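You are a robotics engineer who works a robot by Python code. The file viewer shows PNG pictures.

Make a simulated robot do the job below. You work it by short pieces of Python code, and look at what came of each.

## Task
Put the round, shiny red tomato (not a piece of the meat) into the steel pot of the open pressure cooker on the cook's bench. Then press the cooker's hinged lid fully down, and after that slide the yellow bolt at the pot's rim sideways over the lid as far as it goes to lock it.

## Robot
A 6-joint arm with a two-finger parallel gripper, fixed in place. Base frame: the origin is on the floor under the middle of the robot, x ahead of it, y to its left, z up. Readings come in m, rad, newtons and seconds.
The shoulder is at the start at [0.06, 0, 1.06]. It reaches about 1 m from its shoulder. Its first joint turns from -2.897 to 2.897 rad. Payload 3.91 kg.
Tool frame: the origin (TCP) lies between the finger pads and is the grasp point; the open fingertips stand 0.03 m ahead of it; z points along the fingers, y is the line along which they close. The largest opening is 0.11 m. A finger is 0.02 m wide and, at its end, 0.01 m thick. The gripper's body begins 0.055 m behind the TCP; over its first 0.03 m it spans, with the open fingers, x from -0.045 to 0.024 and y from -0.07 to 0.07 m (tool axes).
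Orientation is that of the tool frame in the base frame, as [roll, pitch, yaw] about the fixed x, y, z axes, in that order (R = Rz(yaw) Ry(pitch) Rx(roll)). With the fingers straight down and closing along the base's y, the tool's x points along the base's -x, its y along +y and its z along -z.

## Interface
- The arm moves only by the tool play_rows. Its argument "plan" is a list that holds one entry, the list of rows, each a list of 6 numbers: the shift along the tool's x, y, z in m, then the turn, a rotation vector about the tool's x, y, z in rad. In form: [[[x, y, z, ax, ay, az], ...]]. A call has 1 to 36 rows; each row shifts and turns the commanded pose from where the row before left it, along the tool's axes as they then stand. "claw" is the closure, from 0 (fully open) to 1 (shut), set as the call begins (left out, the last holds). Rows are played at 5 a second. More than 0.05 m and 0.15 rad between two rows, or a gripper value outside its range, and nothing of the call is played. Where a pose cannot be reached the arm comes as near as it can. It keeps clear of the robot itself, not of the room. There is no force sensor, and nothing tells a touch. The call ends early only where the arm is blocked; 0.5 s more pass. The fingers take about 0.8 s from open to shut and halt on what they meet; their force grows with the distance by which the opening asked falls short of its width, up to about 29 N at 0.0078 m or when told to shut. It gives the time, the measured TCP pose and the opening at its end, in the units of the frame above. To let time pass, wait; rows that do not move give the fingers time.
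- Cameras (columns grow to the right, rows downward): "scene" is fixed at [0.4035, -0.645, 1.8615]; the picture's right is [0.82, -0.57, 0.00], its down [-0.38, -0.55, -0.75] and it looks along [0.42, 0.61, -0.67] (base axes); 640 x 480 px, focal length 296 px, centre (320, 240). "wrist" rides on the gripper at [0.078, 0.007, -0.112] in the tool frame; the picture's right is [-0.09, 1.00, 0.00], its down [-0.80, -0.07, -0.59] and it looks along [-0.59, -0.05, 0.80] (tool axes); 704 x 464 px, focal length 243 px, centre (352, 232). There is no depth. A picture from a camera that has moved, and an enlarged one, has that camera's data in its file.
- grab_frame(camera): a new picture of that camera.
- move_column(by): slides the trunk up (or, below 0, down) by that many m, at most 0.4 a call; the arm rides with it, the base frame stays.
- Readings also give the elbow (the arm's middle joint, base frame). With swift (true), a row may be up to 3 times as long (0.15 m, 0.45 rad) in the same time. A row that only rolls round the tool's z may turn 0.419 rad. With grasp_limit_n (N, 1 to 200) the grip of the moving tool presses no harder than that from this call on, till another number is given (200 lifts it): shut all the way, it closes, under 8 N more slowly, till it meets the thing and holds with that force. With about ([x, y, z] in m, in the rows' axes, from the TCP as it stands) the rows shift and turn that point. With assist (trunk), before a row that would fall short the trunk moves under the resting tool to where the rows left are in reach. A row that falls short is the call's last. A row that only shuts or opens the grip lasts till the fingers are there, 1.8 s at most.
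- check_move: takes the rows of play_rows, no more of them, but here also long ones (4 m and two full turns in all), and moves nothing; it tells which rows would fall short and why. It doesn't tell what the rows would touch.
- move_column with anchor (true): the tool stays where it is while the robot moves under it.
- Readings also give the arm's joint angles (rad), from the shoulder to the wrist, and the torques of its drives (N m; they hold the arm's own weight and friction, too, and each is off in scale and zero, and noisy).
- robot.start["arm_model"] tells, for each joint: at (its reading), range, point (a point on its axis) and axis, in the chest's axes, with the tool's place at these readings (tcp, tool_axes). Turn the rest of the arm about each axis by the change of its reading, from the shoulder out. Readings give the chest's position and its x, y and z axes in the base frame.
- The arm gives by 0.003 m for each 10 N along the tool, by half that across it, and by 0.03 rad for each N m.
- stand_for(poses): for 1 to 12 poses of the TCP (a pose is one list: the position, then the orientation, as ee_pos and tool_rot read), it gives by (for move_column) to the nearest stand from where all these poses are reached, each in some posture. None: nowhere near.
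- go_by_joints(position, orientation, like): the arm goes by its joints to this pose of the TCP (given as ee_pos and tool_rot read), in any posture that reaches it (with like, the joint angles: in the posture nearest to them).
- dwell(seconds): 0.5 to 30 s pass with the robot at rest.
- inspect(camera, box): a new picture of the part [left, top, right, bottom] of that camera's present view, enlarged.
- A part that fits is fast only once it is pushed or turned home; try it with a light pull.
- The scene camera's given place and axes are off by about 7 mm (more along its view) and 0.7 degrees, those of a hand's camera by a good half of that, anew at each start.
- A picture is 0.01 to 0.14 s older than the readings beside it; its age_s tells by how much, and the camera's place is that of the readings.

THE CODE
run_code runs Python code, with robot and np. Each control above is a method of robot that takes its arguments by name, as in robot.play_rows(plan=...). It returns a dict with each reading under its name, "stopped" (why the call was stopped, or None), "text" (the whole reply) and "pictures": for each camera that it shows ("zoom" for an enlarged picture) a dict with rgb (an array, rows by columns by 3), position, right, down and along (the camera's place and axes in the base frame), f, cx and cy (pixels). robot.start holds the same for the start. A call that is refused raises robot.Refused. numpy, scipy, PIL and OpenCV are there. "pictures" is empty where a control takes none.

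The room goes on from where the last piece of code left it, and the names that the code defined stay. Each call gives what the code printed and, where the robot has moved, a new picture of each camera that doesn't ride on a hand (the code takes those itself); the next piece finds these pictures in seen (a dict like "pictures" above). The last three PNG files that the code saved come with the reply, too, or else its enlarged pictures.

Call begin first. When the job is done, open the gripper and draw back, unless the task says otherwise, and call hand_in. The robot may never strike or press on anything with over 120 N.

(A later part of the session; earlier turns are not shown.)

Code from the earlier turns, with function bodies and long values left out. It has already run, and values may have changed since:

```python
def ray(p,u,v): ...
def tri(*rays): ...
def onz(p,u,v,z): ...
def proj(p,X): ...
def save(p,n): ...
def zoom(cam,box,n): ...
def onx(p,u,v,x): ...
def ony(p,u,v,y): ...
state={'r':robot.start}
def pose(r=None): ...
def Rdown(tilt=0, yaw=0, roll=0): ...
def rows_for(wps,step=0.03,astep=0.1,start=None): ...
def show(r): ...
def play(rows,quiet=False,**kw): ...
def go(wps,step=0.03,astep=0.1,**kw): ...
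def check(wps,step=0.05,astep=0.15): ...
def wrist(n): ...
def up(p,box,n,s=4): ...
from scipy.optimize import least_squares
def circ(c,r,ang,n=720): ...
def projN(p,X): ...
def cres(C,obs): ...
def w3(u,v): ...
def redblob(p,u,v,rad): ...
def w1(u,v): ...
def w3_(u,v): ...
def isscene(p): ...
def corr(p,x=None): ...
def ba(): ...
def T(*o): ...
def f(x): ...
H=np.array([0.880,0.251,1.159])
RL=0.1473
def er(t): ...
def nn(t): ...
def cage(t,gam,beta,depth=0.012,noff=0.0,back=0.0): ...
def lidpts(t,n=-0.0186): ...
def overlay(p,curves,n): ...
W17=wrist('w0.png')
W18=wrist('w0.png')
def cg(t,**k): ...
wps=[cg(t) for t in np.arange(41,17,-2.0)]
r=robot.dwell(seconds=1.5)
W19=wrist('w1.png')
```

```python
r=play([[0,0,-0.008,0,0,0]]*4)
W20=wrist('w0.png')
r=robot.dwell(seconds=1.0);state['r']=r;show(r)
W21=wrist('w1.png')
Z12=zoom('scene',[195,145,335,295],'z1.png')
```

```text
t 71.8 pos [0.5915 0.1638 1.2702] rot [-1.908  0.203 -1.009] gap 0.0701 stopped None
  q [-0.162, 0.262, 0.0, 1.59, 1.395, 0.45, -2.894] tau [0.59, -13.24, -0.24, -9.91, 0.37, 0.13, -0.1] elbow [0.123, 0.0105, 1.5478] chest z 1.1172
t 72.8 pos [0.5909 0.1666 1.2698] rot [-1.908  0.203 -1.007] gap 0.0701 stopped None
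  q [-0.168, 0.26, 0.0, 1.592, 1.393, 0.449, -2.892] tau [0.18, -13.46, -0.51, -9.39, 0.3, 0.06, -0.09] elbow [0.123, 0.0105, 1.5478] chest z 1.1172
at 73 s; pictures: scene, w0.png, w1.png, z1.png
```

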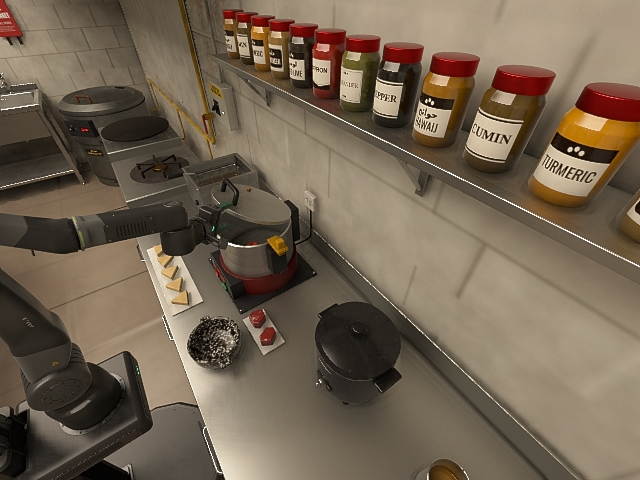

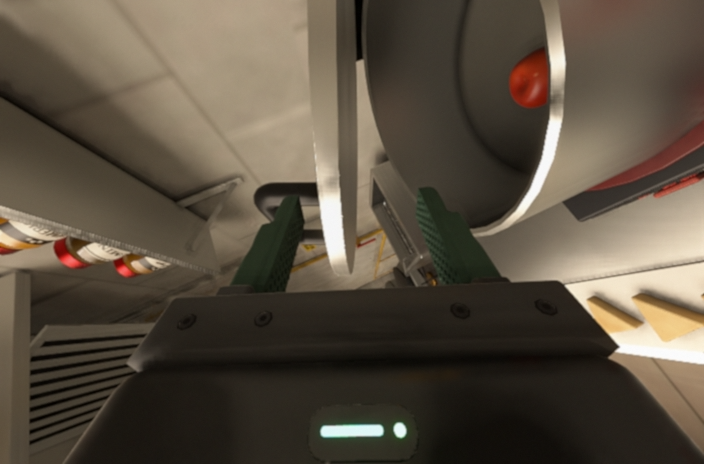

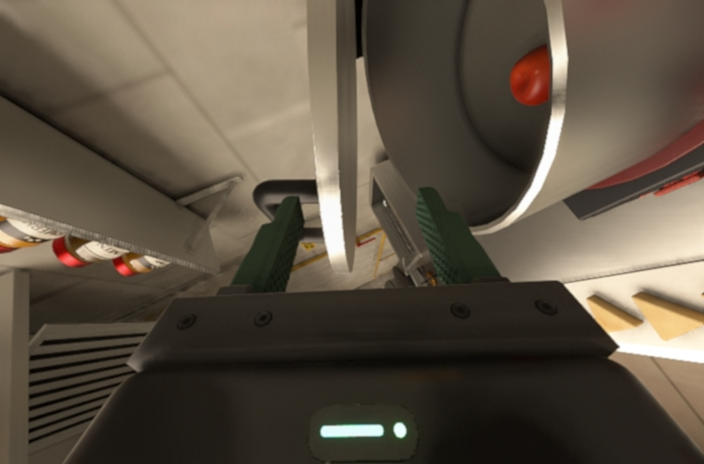

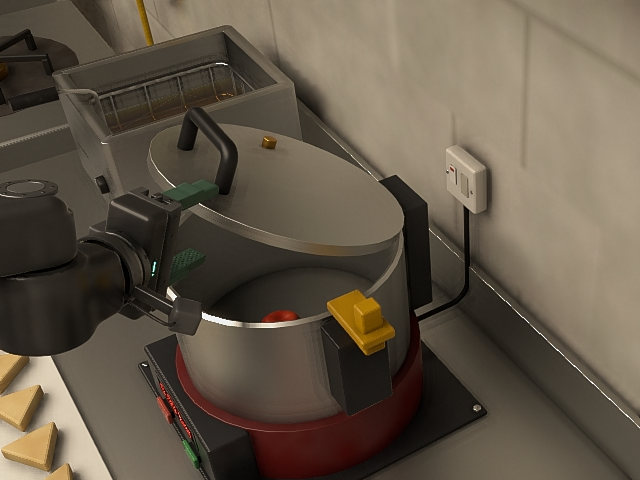

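```python
p,R=pose()
wps=[(p-0.07*R[:,2],R),([0.50,0.10,1.37],Rdown(45,yaw=25,roll=-40)),([0.53,0.20,1.40],Rdown(20,yaw=10))]
check(wps)
r=go(wps,step=0.025,astep=0.1)
W22=wrist('w1.png')
r=play([[0]*6],claw=1.0,grasp_limit_n=30)
W23=wrist('w2.png')
Z13=zoom('scene',[205,165,315,275],'z1.png')
```

```text
every row is in reach
t 77.9 pos [0.5282 0.199  1.4003] rot [ 3.136  0.349 -2.97 ] gap 0.0701 stopped None
  q [-0.581, 0.293, 0.0, 1.025, -0.131, 1.499, 0.398] tau [0.43, -14.04, -0.42, -10.23, -1.04, -0.33, -0.05] elbow [0.1229, 0.0407, 1.5422] chest z 1.1172
t 79.9 pos [0.5296 0.1999 1.4027] rot [ 3.137  0.347 -2.969] gap 0.0 stopped None
  q [-0.579, 0.295, 0.0, 1.019, -0.131, 1.503, 0.394] tau [0.64, -13.99, -0.06, -10.22, -1.04, -0.2, -0.07] elbow [0.1245, 0.0425, 1.5452] chest z 1.1172
at 80 s; pictures: scene, w1.png, w2.png, z1.png
```

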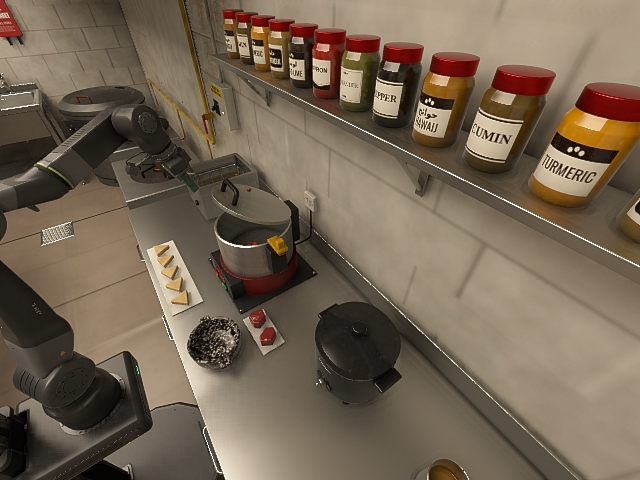

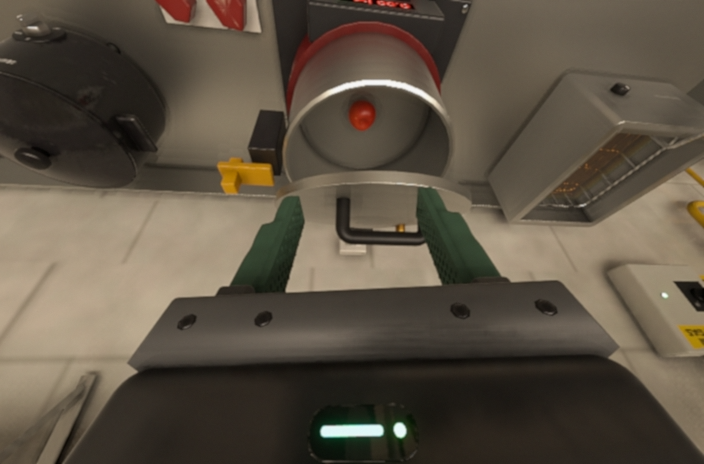

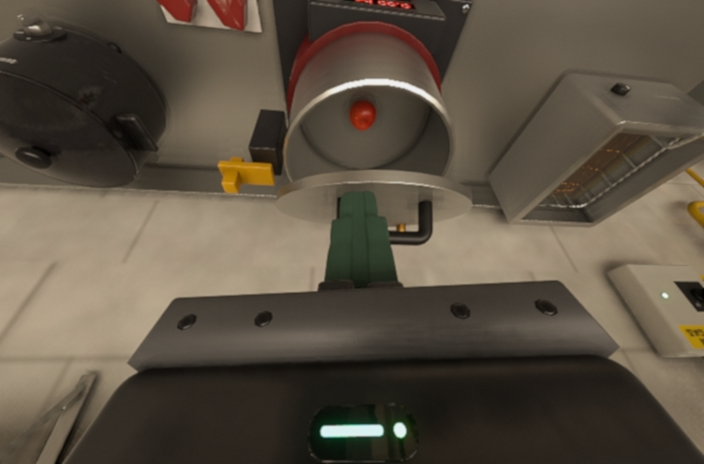

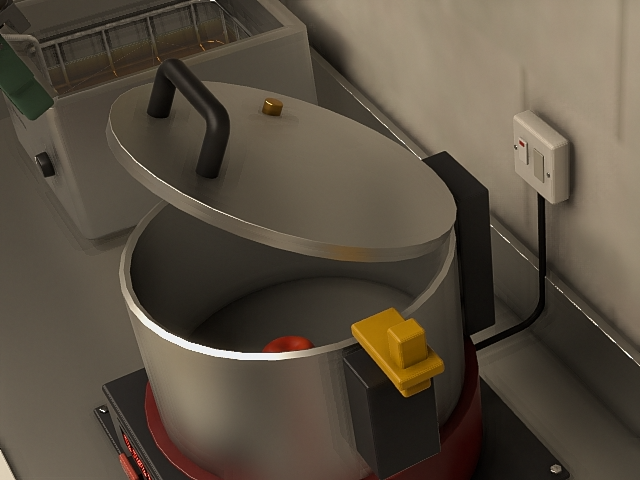

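```python
lo=[(Z13,[(109,113),(125,88),(200,81),(290,96),(380,133),(440,180),(456,212),(440,238),(380,249),(300,237),(200,203),(135,162)]),(W22,[(277,198),(310,187),(370,183),(430,185),(470,200)]),(W23,[(281,210),(300,219),(450,219),(468,210)])]
s=least_squares(lambda x:cres(circ(x[:3],RL,x[3]),[(corr(p),q) for p,q in lo]),[0.73,0.25,1.23,0.45],diff_step=1e-4)
print('lid top',s.x,np.degrees(s.x[3]),np.round(s.fun,1))
th=np.degrees(s.x[3]);d=s.x[:3]-H;print('r,n',d@er(th),d@nn(th))
for n,o in dict(postR=((Z13,208,173),(W22,343.5,199)),postL=((Z13,159,113),(W23,425,203)),barR=((Z13,218,114),(W22,345,233)),barL=((Z13,171,68),(W23,424,237)),valve=((Z13,273,102),(W22,401,230))).items():
    x,e=T(*o);d=x-H;print(n,x,e,'r,n',round(d@er(th),4),round(d@nn(th),4))
```

```text
lid top [0.7276 0.2514 1.2295 0.4638] 26.573957974681427 [-0.6 -1.4 -0.6 -1.  -0.9 -0.5 -0.5 -0.3 -0.1  0.2 -0.3 -0.6 -0.9  0.1
  1.5 -1.   0.4  1.5 -0.2 -0.6  0.9]
r,n 0.16786596119635108 -0.005135811214242083
postR [0.6421 0.2019 1.2795] [0.0002, 0.0002] r,n 0.2667 0.0013
postL [0.6413 0.3012 1.2813] [0.0008, 0.0008] r,n 0.2682 0.0026
barR [0.6593 0.2057 1.3206] [0.0036, 0.0036] r,n 0.2697 0.0459
barL [0.6591 0.2987 1.3191] [0.0004, 0.0004] r,n 0.2692 0.0444
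valve [0.7393 0.3022 1.2558] [0.0012, 0.0012] r,n 0.1691 0.0236
at 80 s; pictures: none, as the robot has not moved
```

```python
Rl=Rdown(8,yaw=8)
def press(t,off=0.0,r_=0.248,y=0.161):
    c=H+r_*er(t)+(-0.005+off)*nn(t);c[1]=y
    return c-Rl@np.array([0.01,0,0.03]),Rl
p0,_=press(26.6)
wps=[(p0+[-0.03,0,0.075],Rdown(14,yaw=8)),(p0+[0,0,0.02],Rl)]
arc=[press(t) for t in np.arange(26,4,-1.5)]
check(wps+arc+[press(-2)])
r=go(wps,step=0.02)
W24=wrist('w0.png')
Z14=zoom('scene',[205,155,315,265],'z0.png')
```

```text
every row is in reach
t 82.4 pos [0.6608 0.1614 1.3151] rot [-3.138  0.148 -3.001] gap 0.0 stopped None
  q [-0.379, 0.663, 0.0, 0.689, -0.038, 1.646, 0.234] tau [-0.01, -22.09, -0.41, -10.17, -1.07, -0.08, -0.04] elbow [0.27, 0.0836, 1.4852] chest z 1.1179
at 82 s; pictures: scene, w0.png, z0.png
```

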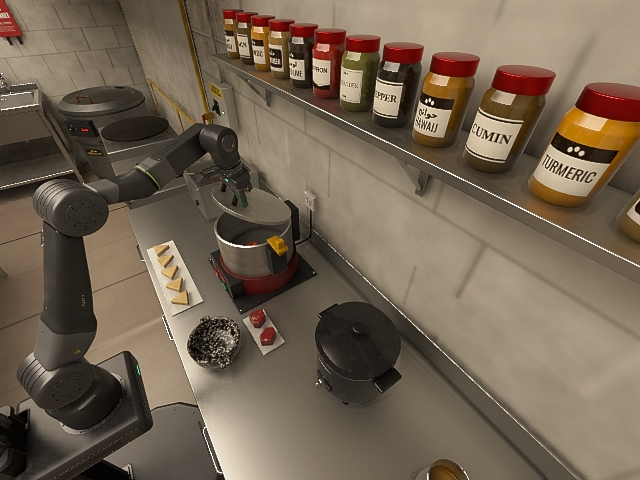

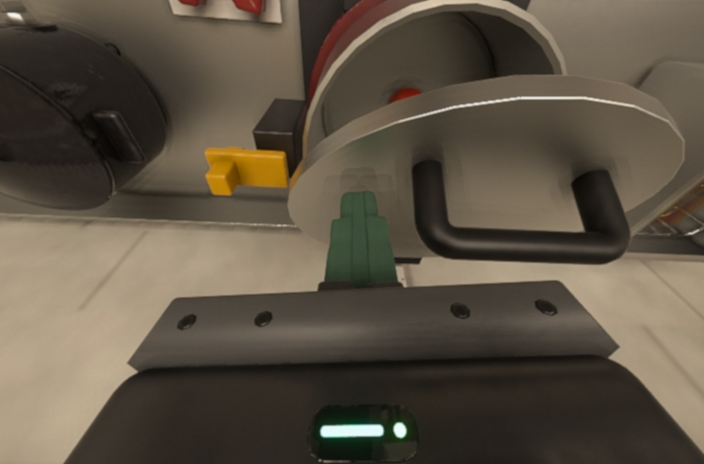

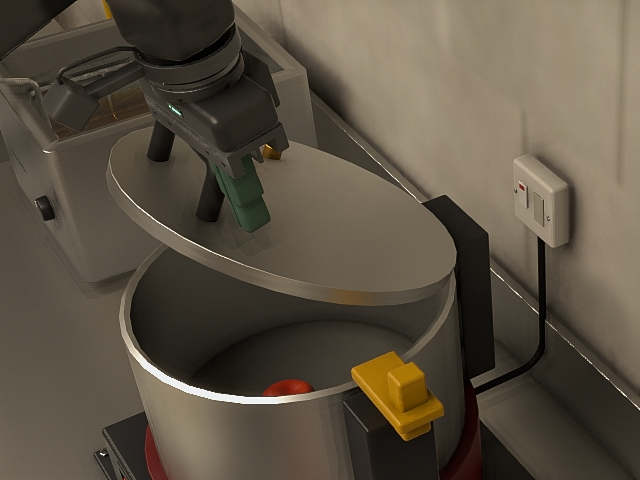

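```python
cmd=list(pose())
def goc(wps,step=0.01,astep=0.08,**kw):
    global cmd
    rows=rows_for(wps,step,astep,start=tuple(cmd))
    r=play(rows,**kw);cmd=[np.array(wps[-1][0],float),wps[-1][1]]
    print('  lag',np.array(r['ee_pos'])-cmd[0]);return r
r=goc([press(t) for t in np.arange(26.6,17,-1.5)])
if r['joint torques'][1]<-12 and not r['stopped']:
    r=goc([press(t) for t in np.arange(16,8.9,-1.4)])
if r['joint torques'][1]<-12 and not r['stopped']:
    r=goc([press(t) for t in np.arange(8,3.9,-1)])
W24=wrist('w0.png')
Z14=zoom('scene',[205,175,315,285],'z0.png')
```

```text
t 84.4 pos [0.6485 0.1623 1.2611] rot [ 3.139  0.137 -3.004] gap 0.0 stopped None
  q [-0.387, 0.635, 0.0, 0.885, -0.031, 1.487, 0.25] tau [0.8, -22.55, -0.12, -9.62, -0.98, 0.0, -0.07] elbow [0.258, 0.0822, 1.4929] chest z 1.1179
  lag [0.0007 0.0005 0.0008]
t 85.9 pos [0.6413 0.1628 1.2244] rot [ 3.139  0.137 -3.004] gap 0.0 stopped None
  q [-0.393, 0.63, 0.0, 0.993, -0.033, 1.384, 0.258] tau [0.77, -21.99, -0.26, -10.1, -1.01, -0.04, -0.08] elbow [0.2564, 0.0821, 1.4939] chest z 1.1179
  lag [0.0014 0.001  0.0004]
t 87.2 pos [0.6388 0.1631 1.2031] rot [ 3.139  0.137 -3.004] gap 0.0 stopped None
  q [-0.393, 0.634, 0.0, 1.045, -0.033, 1.326, 0.26] tau [0.09, -22.28, -0.13, -9.31, -1.02, -0.19, -0.05] elbow [0.2577, 0.0827, 1.4942] chest z 1.1179
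  lag [0.0009 0.0013 0.0007]
at 87 s; pictures: scene, w0.png, z0.png
```

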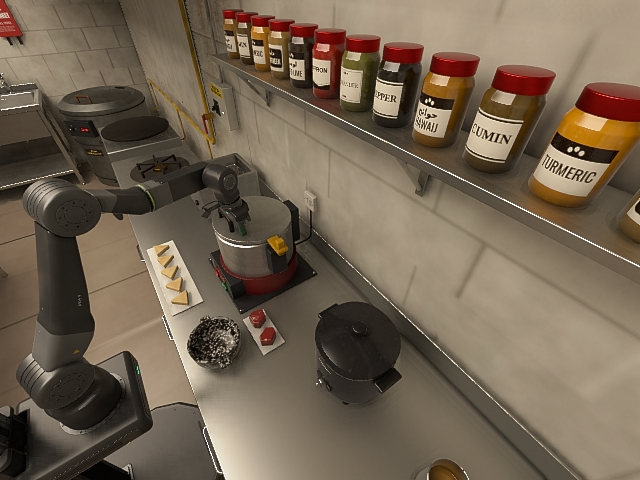

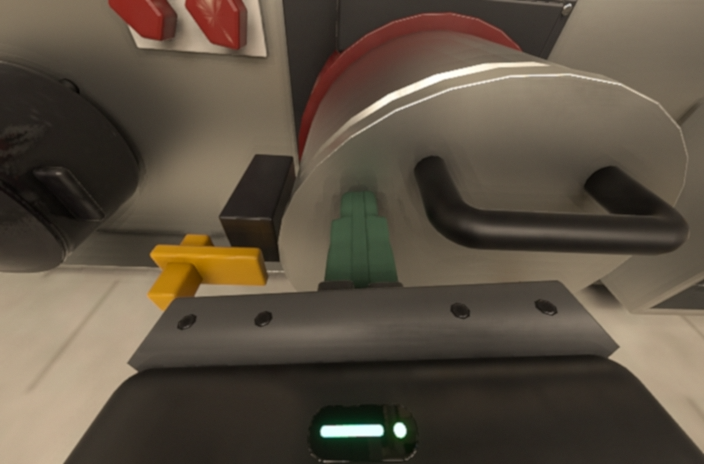

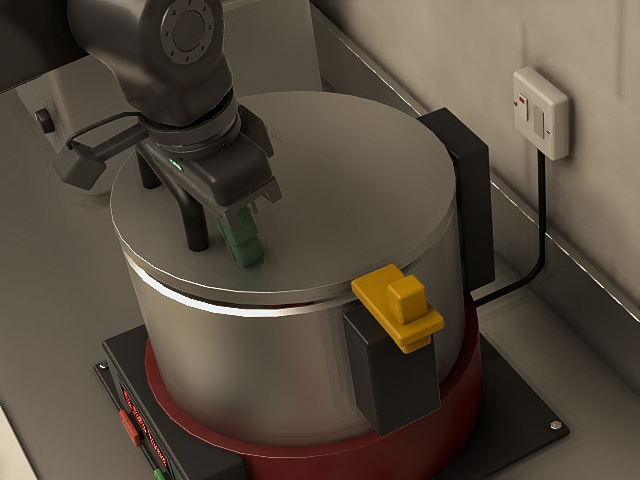

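```python
for t in np.arange(3.5,-3.1,-0.5):
    r=goc([press(t)],quiet=True)
    F=(r['joint torques'][1]+22.2)/0.59
    print(t,r['ee_pos'],'F~%.1f'%F,r['joint torques'],r['stopped'])
    if F>18 or r['stopped']:break
W25=wrist('w0.png')
Z15=zoom('scene',[205,175,315,285],'z0.png')
```

```text
lag [0.0013 0.0006 0.0013]
3.5 [0.6391, 0.1624, 1.2015] F~1.2 [0.51, -21.51, -0.37, -9.7, -1.01, -0.09, -0.07] None
  lag [0.0008 0.0016 0.0007]
3.0 [0.6385, 0.1634, 1.1988] F~0.2 [-0.34, -22.09, -0.03, -9.34, -1.04, -0.16, -0.04] None
  lag [0.0001 0.     0.0019]
2.5 [0.6378, 0.1618, 1.1978] F~1.0 [0.41, -21.62, -0.18, -9.71, -1.03, -0.17, -0.06] None
  lag [0.0014 0.     0.0004]
2.0 [0.639, 0.1618, 1.1942] F~0.8 [-0.35, -21.73, -0.17, -9.77, -1.05, -0.13, 0.01] None
  lag [-0.      0.0003  0.0006]
1.5 [0.6376, 0.1621, 1.1922] F~1.0 [0.71, -21.61, -0.04, -9.7, -0.98, -0.22, -0.06] None
  lag [0.0001 0.0004 0.0028]
1.0 [0.6377, 0.1622, 1.1922] F~4.6 [0.85, -19.47, -0.23, -8.39, -0.89, -0.43, -0.13] None
  lag [-0.      0.0003  0.0048]
0.5 [0.6376, 0.1621, 1.1921] F~7.5 [1.16, -17.75, -0.25, -5.94, -0.77, 0.15, -0.09] None
  lag [-0.0002  0.0002  0.0069]
0.0 [0.6375, 0.162, 1.192] F~15.2 [-0.5, -13.24, 0.11, -4.29, -0.12, 0.34, 0.03] None
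  lag [-0.0002  0.0002  0.0091]
-0.5 [0.6375, 0.162, 1.192] F~18.4 [0.59, -11.35, -0.27, -2.36, 0.12, 0.15, -0.14] None
at 92 s; pictures: scene, w0.png, z0.png
```

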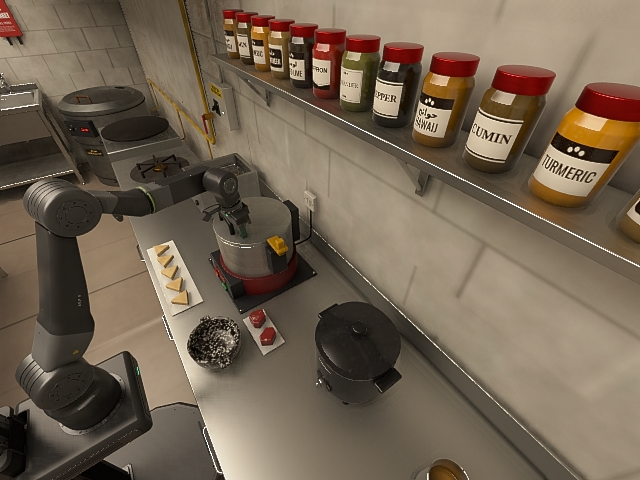

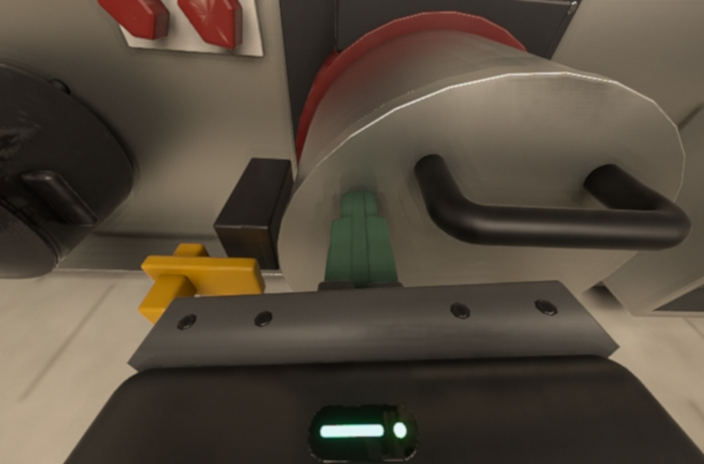

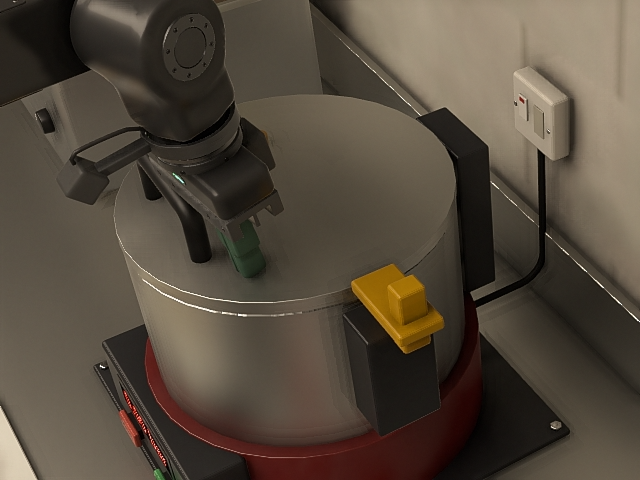

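```python
Z16=zoom('scene',[222,222,292,275],'z0.png')
p,_=press(-0.5)
r=goc([(p+[0,0,0.02],Rl)],step=0.004)
r=goc([(p+[-0.01,-0.01,0.10],Rl)],step=0.02)
Z17=zoom('scene',[222,222,292,275],'z1.png')
r=go([([0.66,0.02,1.30],Rdown(5,yaw=8))],step=0.025)
W26=wrist('w0.png')
```

```text
t 93.1 pos [0.6388 0.1633 1.2052] rot [ 3.141  0.135 -3.005] gap 0.0 stopped None
  q [-0.393, 0.634, 0.0, 1.044, -0.033, 1.33, 0.26] tau [-0.13, -21.56, -0.39, -9.74, -1.02, -0.04, -0.03] elbow [0.2585, 0.0825, 1.496] chest z 1.1177
  lag [0.0011 0.0015 0.0023]
t 94.6 pos [0.6283 0.1523 1.2853] rot [ 3.141  0.135 -3.005] gap 0.0 stopped None
  q [-0.384, 0.578, 0.0, 0.908, -0.031, 1.524, 0.244] tau [-0.09, -20.98, -0.27, -9.89, -1.13, -0.11, -0.02] elbow [0.2398, 0.0703, 1.505] chest z 1.1177
  lag [0.0006 0.0005 0.0024]
t 96.2 pos [0.6609 0.0214 1.2991] rot [-3.14   0.087 -3.   ] gap 0.0 stopped None
  q [-0.145, 0.632, 0.0, 0.773, 0.0, 1.648, 0.003] tau [0.12, -22.91, -0.12, -9.88, -1.15, -0.13, -0.02] elbow [0.2702, 0.0301, 1.4927] chest z 1.1177
at 96 s; pictures: scene, z0.png, z1.png, w0.png
```

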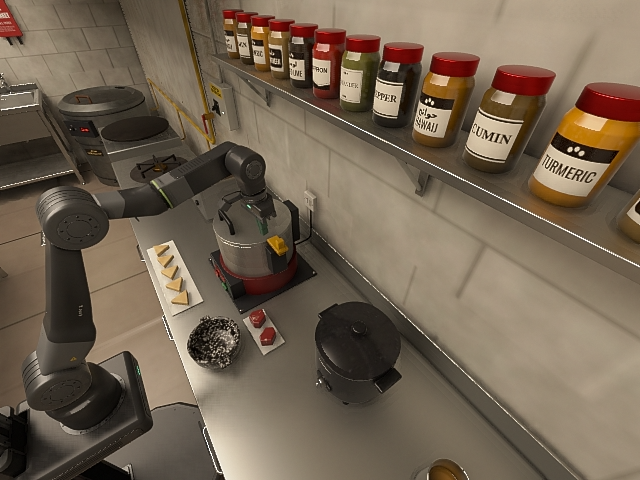

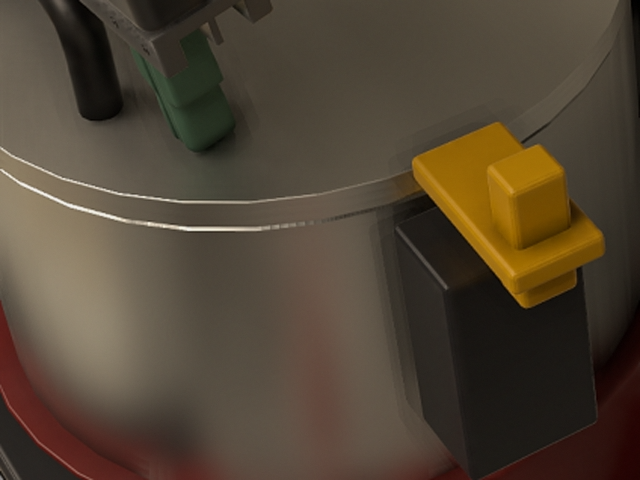

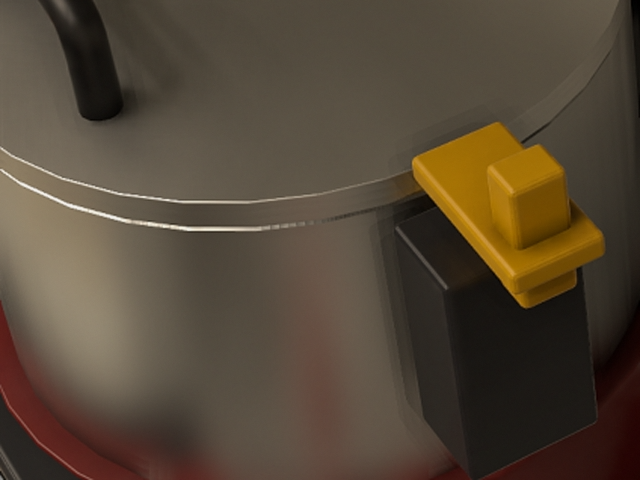

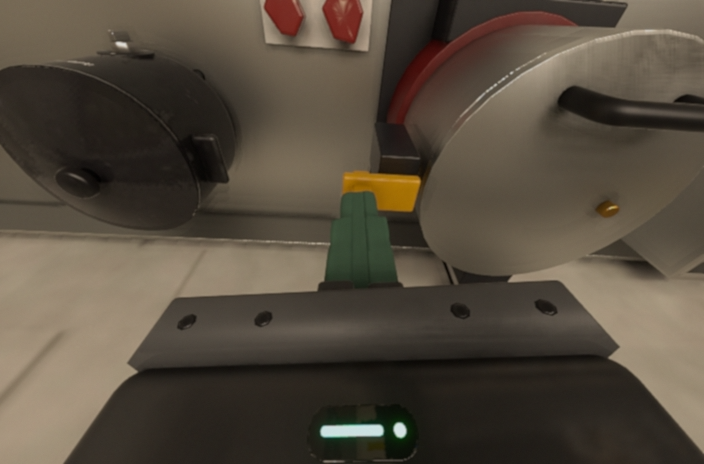

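```python
Rb=Rdown(5,yaw=0)
def bolt(y,z=1.190): return np.array([0.714,y,z])-0.03*Rb[:,2],Rb
wps=[bolt(-0.012,1.25),bolt(-0.008)]
check(wps+[bolt(0.08)])
r=go(wps,step=0.015)
W27=wrist('w0.png')
Z18=zoom('wrist',[300,140,520,290],'z0.png')
Z19=zoom('scene',[245,215,315,275],'z1.png')
```

```text
every row is in reach
t 99.3 pos [ 0.7123 -0.0098  1.2172] rot [ 3.134  0.086 -3.139] gap 0.0 stopped None
  q [-0.086, 0.78, 0.0, 0.75, 0.0, 1.524, 0.082] tau [0.19, -25.0, -0.06, -10.19, -1.06, 0.06, 0.0] elbow [0.3246, 0.0237, 1.4572] chest z 1.118
at 99 s; pictures: scene, w0.png, z0.png, z1.png
```

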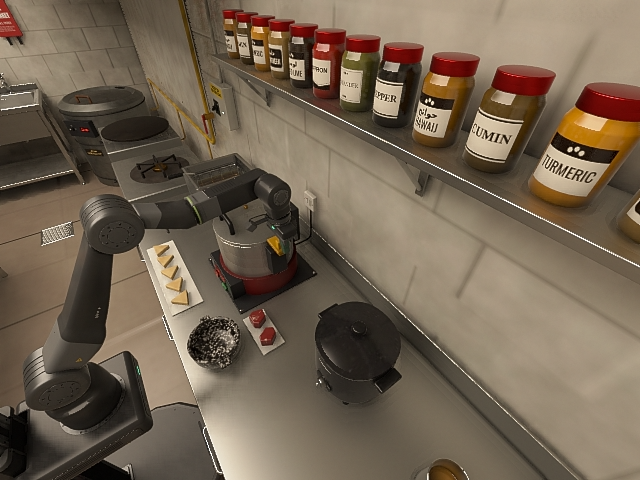

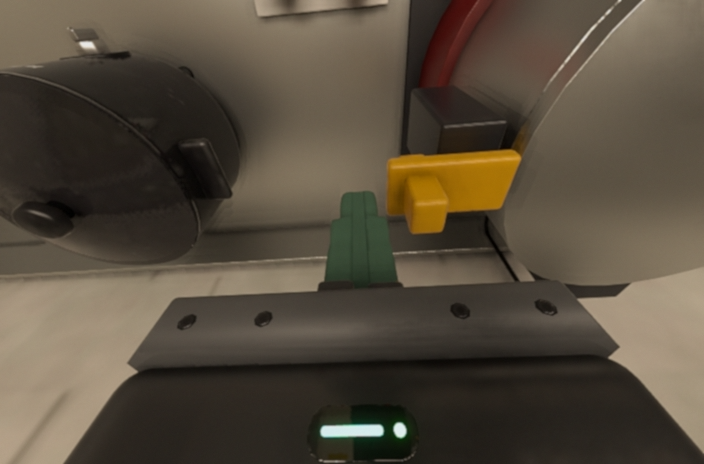

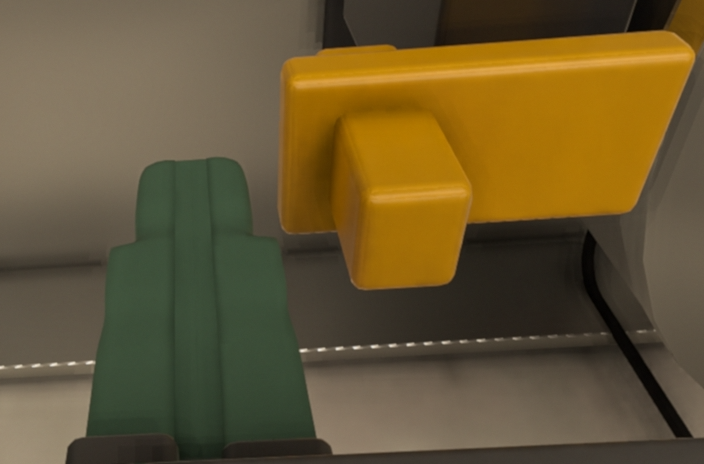

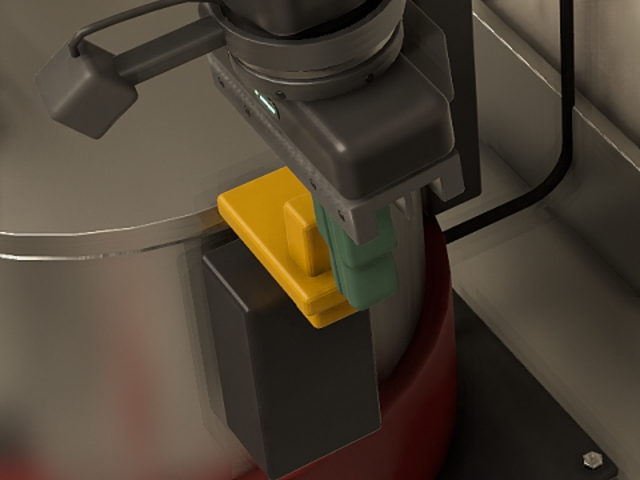

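```python
print('tip -x -y',T((Z18,143,163),(Z19,359,310)))
print('plate top -x -y',T((Z18,284,85),(Z19,307,303)))
print('plate top -x +y',T((Z18,692,55),(Z19,219,198)))
print('knob top -x +y',T((Z18,469,184),(Z19,285,205)))
print(pose()[0]+pose()[1]@[0.01,-0.01,0.03])
```

```text
tip -x -y (array([ 0.7059, -0.0167,  1.1875]), [0.0011, 0.0011])
plate top -x -y (array([0.6973, 0.012 , 1.1741]), [0.0021, 0.0021])
plate top -x +y (array([0.6967, 0.0896, 1.1759]), [0.0019, 0.0019])
knob top -x +y (array([0.7047, 0.0405, 1.2034]), [0.0013, 0.0013])
[ 0.7049 -0.0196  1.1864]
at 99 s; pictures: none, as the robot has not moved
```

```python
cmd=list(pose())
r=goc([bolt(0.009,1.187)],step=0.006)
for y in np.arange(0.013,0.09,0.003):
    rows=rows_for([bolt(y,1.187)],0.01,0.08,start=tuple(cmd));r=play(rows,quiet=True);cmd=list(bolt(y,1.187))
    F=-r['joint torques'][0]/0.65
    print(round(y,3),r['ee_pos'],'F~%.1f'%F,r['joint torques'],r['stopped'])
    if abs(F)>14 or r['stopped']:break
W28=wrist('w0.png')
Z20=zoom('scene',[245,215,315,275],'z1.png')
```

```text
t 100.5 pos [0.7097 0.0097 1.2195] rot [-3.134  0.087  3.134] gap 0.0 stopped None
  q [-0.12, 0.775, 0.0, 0.757, -0.017, 1.522, 0.127] tau [0.36, -25.65, -0.24, -9.64, -1.05, -0.05, -0.1] elbow [0.3244, 0.0327, 1.4625] chest z 1.118
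  lag [-0.0017  0.0007  0.0026]
0.013 [0.7112, 0.0123, 1.2179] F~2.2 [-1.42, -25.35, 0.03, -9.5, -0.61, -0.15, -0.03] None
0.016 [0.7111, 0.0148, 1.2194] F~1.3 [-0.83, -25.92, -0.22, -9.33, -0.69, -0.15, 0.01] None
0.019 [0.7117, 0.0204, 1.2208] F~1.8 [-1.14, -25.87, -0.3, -9.78, -0.67, -0.1, -0.04] None
0.022 [0.7117, 0.0222, 1.2181] F~2.1 [-1.35, -24.99, -0.24, -10.62, -0.64, -0.38, 0.02] None
0.025 [0.7116, 0.0256, 1.2201] F~1.4 [-0.93, -26.07, -0.05, -9.77, -0.67, -0.18, -0.04] None
0.028 [0.7117, 0.028, 1.2187] F~1.6 [-1.04, -24.23, -0.23, -9.14, -0.49, 0.1, -0.03] None
0.031 [0.7118, 0.0326, 1.2187] F~1.8 [-1.15, -25.73, -0.37, -9.55, -0.66, -0.09, -0.07] None
0.034 [0.7106, 0.035, 1.2188] F~1.5 [-0.99, -24.06, -0.36, -8.84, -0.5, 0.11, -0.02] None
0.037 [0.7113, 0.0378, 1.2187] F~1.3 [-0.87, -24.16, -0.39, -10.15, -0.58, -0.28, -0.04] None
0.04 [0.7107, 0.0415, 1.2196] F~1.7 [-1.09, -25.72, -0.45, -9.57, -0.72, -0.2, 0.04] None
0.043 [0.711, 0.0433, 1.2192] F~1.9 [-1.25, -26.22, -0.28, -8.88, -0.62, 0.26, 0.0] None
0.046 [0.7105, 0.0469, 1.217] F~2.1 [-1.36, -25.48, -0.05, -10.31, -0.71, 0.04, -0.03] None
0.049 [0.7106, 0.0495, 1.2185] F~1.9 [-1.23, -25.83, -0.07, -9.27, -0.59, 0.12, -0.03] None
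0.052 [0.71, 0.0501, 1.2181] F~4.8 [-3.14, -25.49, -0.25, -10.0, 0.09, -0.16, -0.03] None
0.055 [0.71, 0.0504, 1.2181] F~9.1 [-5.94, -25.75, -0.31, -9.93, 1.16, -0.23, 0.0] None
0.058 [0.711, 0.051, 1.2184] F~13.9 [-9.02, -25.6, -0.41, -10.66, 2.18, -0.66, -0.02] None
0.061 [0.711, 0.0514, 1.2184] F~19.3 [-12.57, -24.5, -0.28, -10.07, 3.76, -0.65, -0.05] None
at 109 s; pictures: scene, w0.png, z1.png
```

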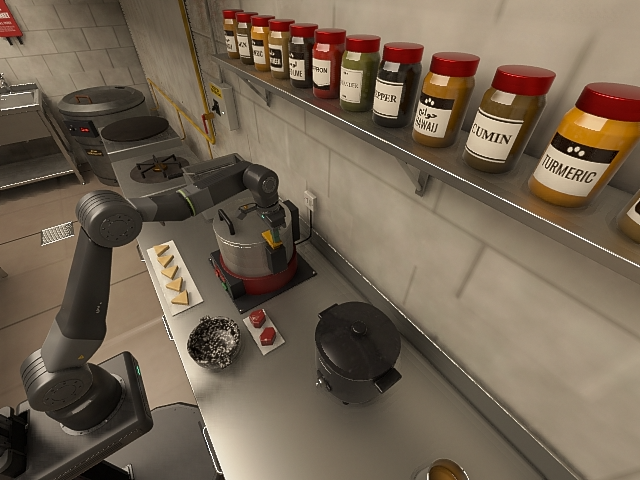

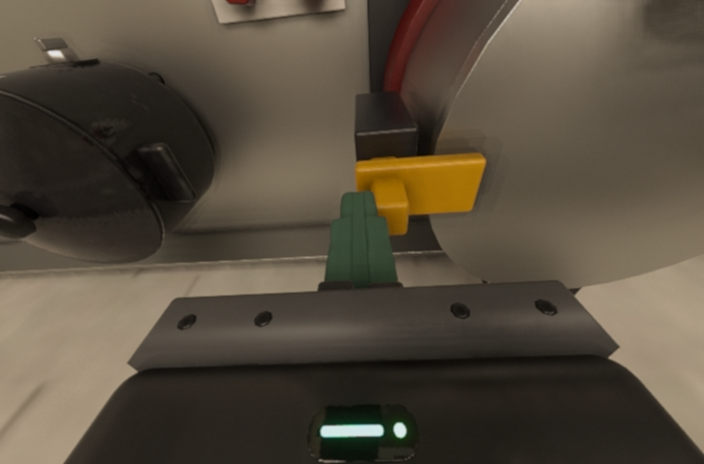

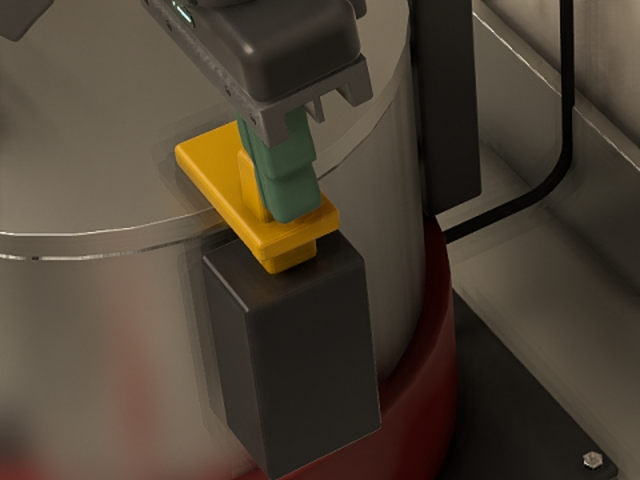

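```python
r=goc([bolt(0.035,1.187)],step=0.007)
r=goc([bolt(0.02,1.27)],step=0.02)
r=go([([0.56,0.0,1.33],Rdown(15,yaw=15))],step=0.03,claw=0.0)
W29=wrist('w0.png')
r=go([([0.40,-0.10,1.36],Rdown(10,yaw=10))],step=0.035)
r=robot.dwell(seconds=2);state['r']=r;show(r)
Z21=zoom('scene',[245,215,315,275],'z1.png')
Z22=zoom('scene',[140,170,410,410],'z2.png')
a=onz(corr(Z19),219,198,1.175);b=onz(corr(Z21),176,149,1.175);print('bolt travel',b-a)
def ymask(p):
    im=p['rgb'].astype(int);m=(im[...,0]>130)&(im[...,2]<50)&(im[...,1]>80);ys,xs=np.nonzero(m);return xs.min(),ys.max(),xs.max()
print(ymask(Z20),ymask(Z21))
```

```text
t 110.7 pos [0.7114 0.0345 1.2171] rot [-3.135  0.086  3.137] gap 0.0 stopped None
  q [-0.161, 0.78, 0.0, 0.754, -0.019, 1.522, 0.166] tau [0.44, -25.74, -0.47, -9.23, -0.98, -0.05, -0.09] elbow [0.3245, 0.0403, 1.4587] chest z 1.1184
  lag [ 0.     -0.0005  0.0002]
t 112.9 pos [0.7108 0.0195 1.3014] rot [-3.135  0.087  3.137] gap 0.0 stopped None
  q [-0.136, 0.778, 0.0, 0.527, -0.019, 1.749, 0.138] tau [0.71, -24.84, -0.32, -9.89, -1.02, 0.08, -0.09] elbow [0.327, 0.0358, 1.4587] chest z 1.1184
  lag [-0.0006 -0.0005  0.0015]
t 114.7 pos [0.5602 0.0016 1.3295] rot [ 3.141  0.262 -2.879] gap 0.1096 stopped None
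  q [-0.119, 0.3, 0.0, 1.169, 0.037, 1.412, -0.145] tau [0.22, -14.62, -0.21, -10.34, -1.09, -0.08, -0.05] elbow [0.1379, 0.0087, 1.543] chest z 1.1173
t 117.1 pos [ 0.3977 -0.1012  1.3584] rot [-3.139  0.175 -2.966] gap 0.1096 stopped None
  q [0.138, 0.002, 0.0, 1.386, 0.052, 1.585, -0.309] tau [0.55, -7.17, -0.07, -10.07, -0.88, -0.02, -0.08] elbow [0.0124, 0.0052, 1.549] chest z 1.1166
t 119.1 pos [ 0.3976 -0.1014  1.3587] rot [-3.139  0.175 -2.966] gap 0.1096 stopped None
  q [0.138, 0.002, 0.0, 1.386, 0.052, 1.585, -0.309] tau [0.17, -7.01, -0.19, -10.23, -0.94, -0.12, -0.05] elbow [0.0124, 0.0052, 1.549] chest z 1.1166
bolt travel [-0.0005  0.0401  0.    ]
(np.int64(176), np.int64(271), np.int64(324)) (np.int64(176), np.int64(271), np.int64(336))
at 119 s; pictures: scene, w0.png, z1.png, z2.png
```

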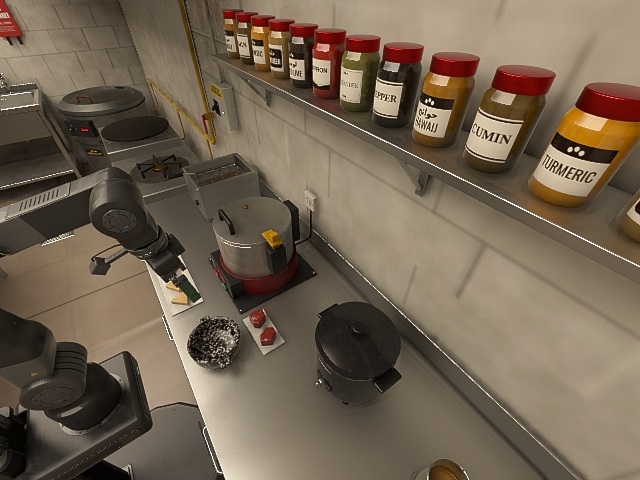

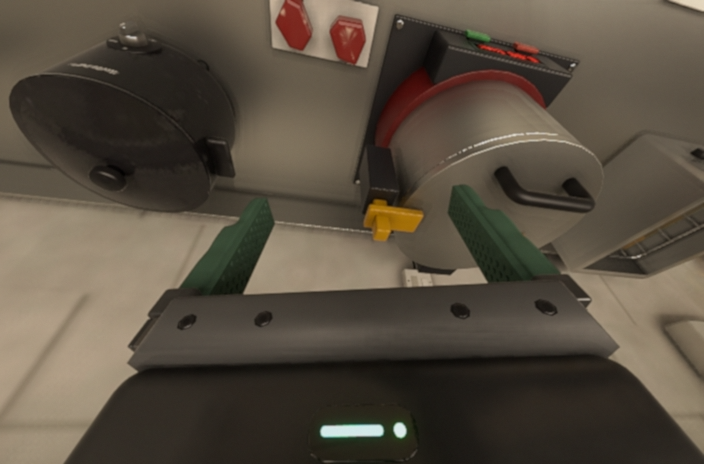

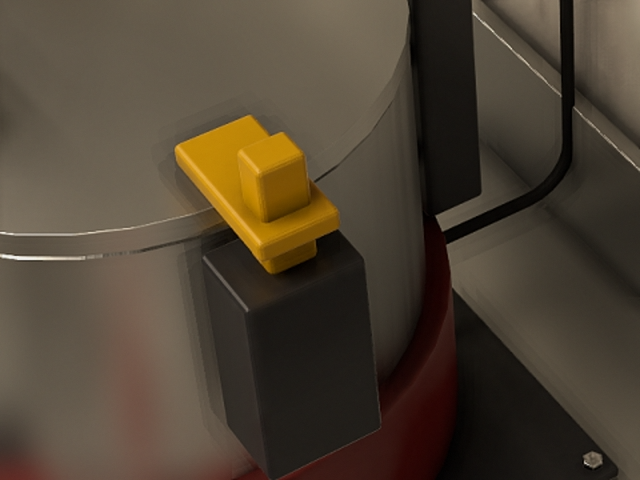

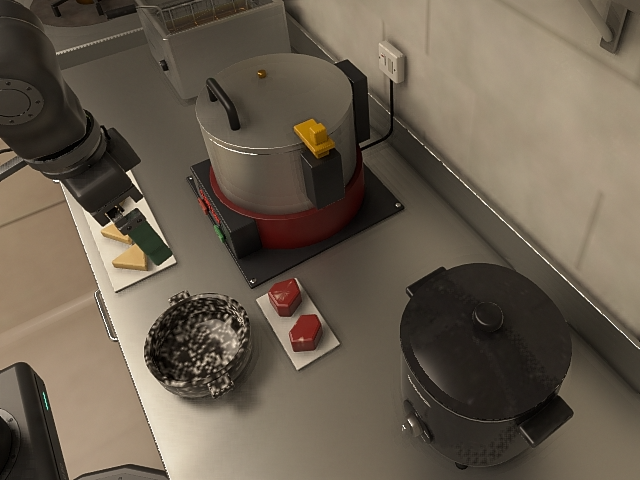

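Request:
hand_in()

```text
Handed in.
```

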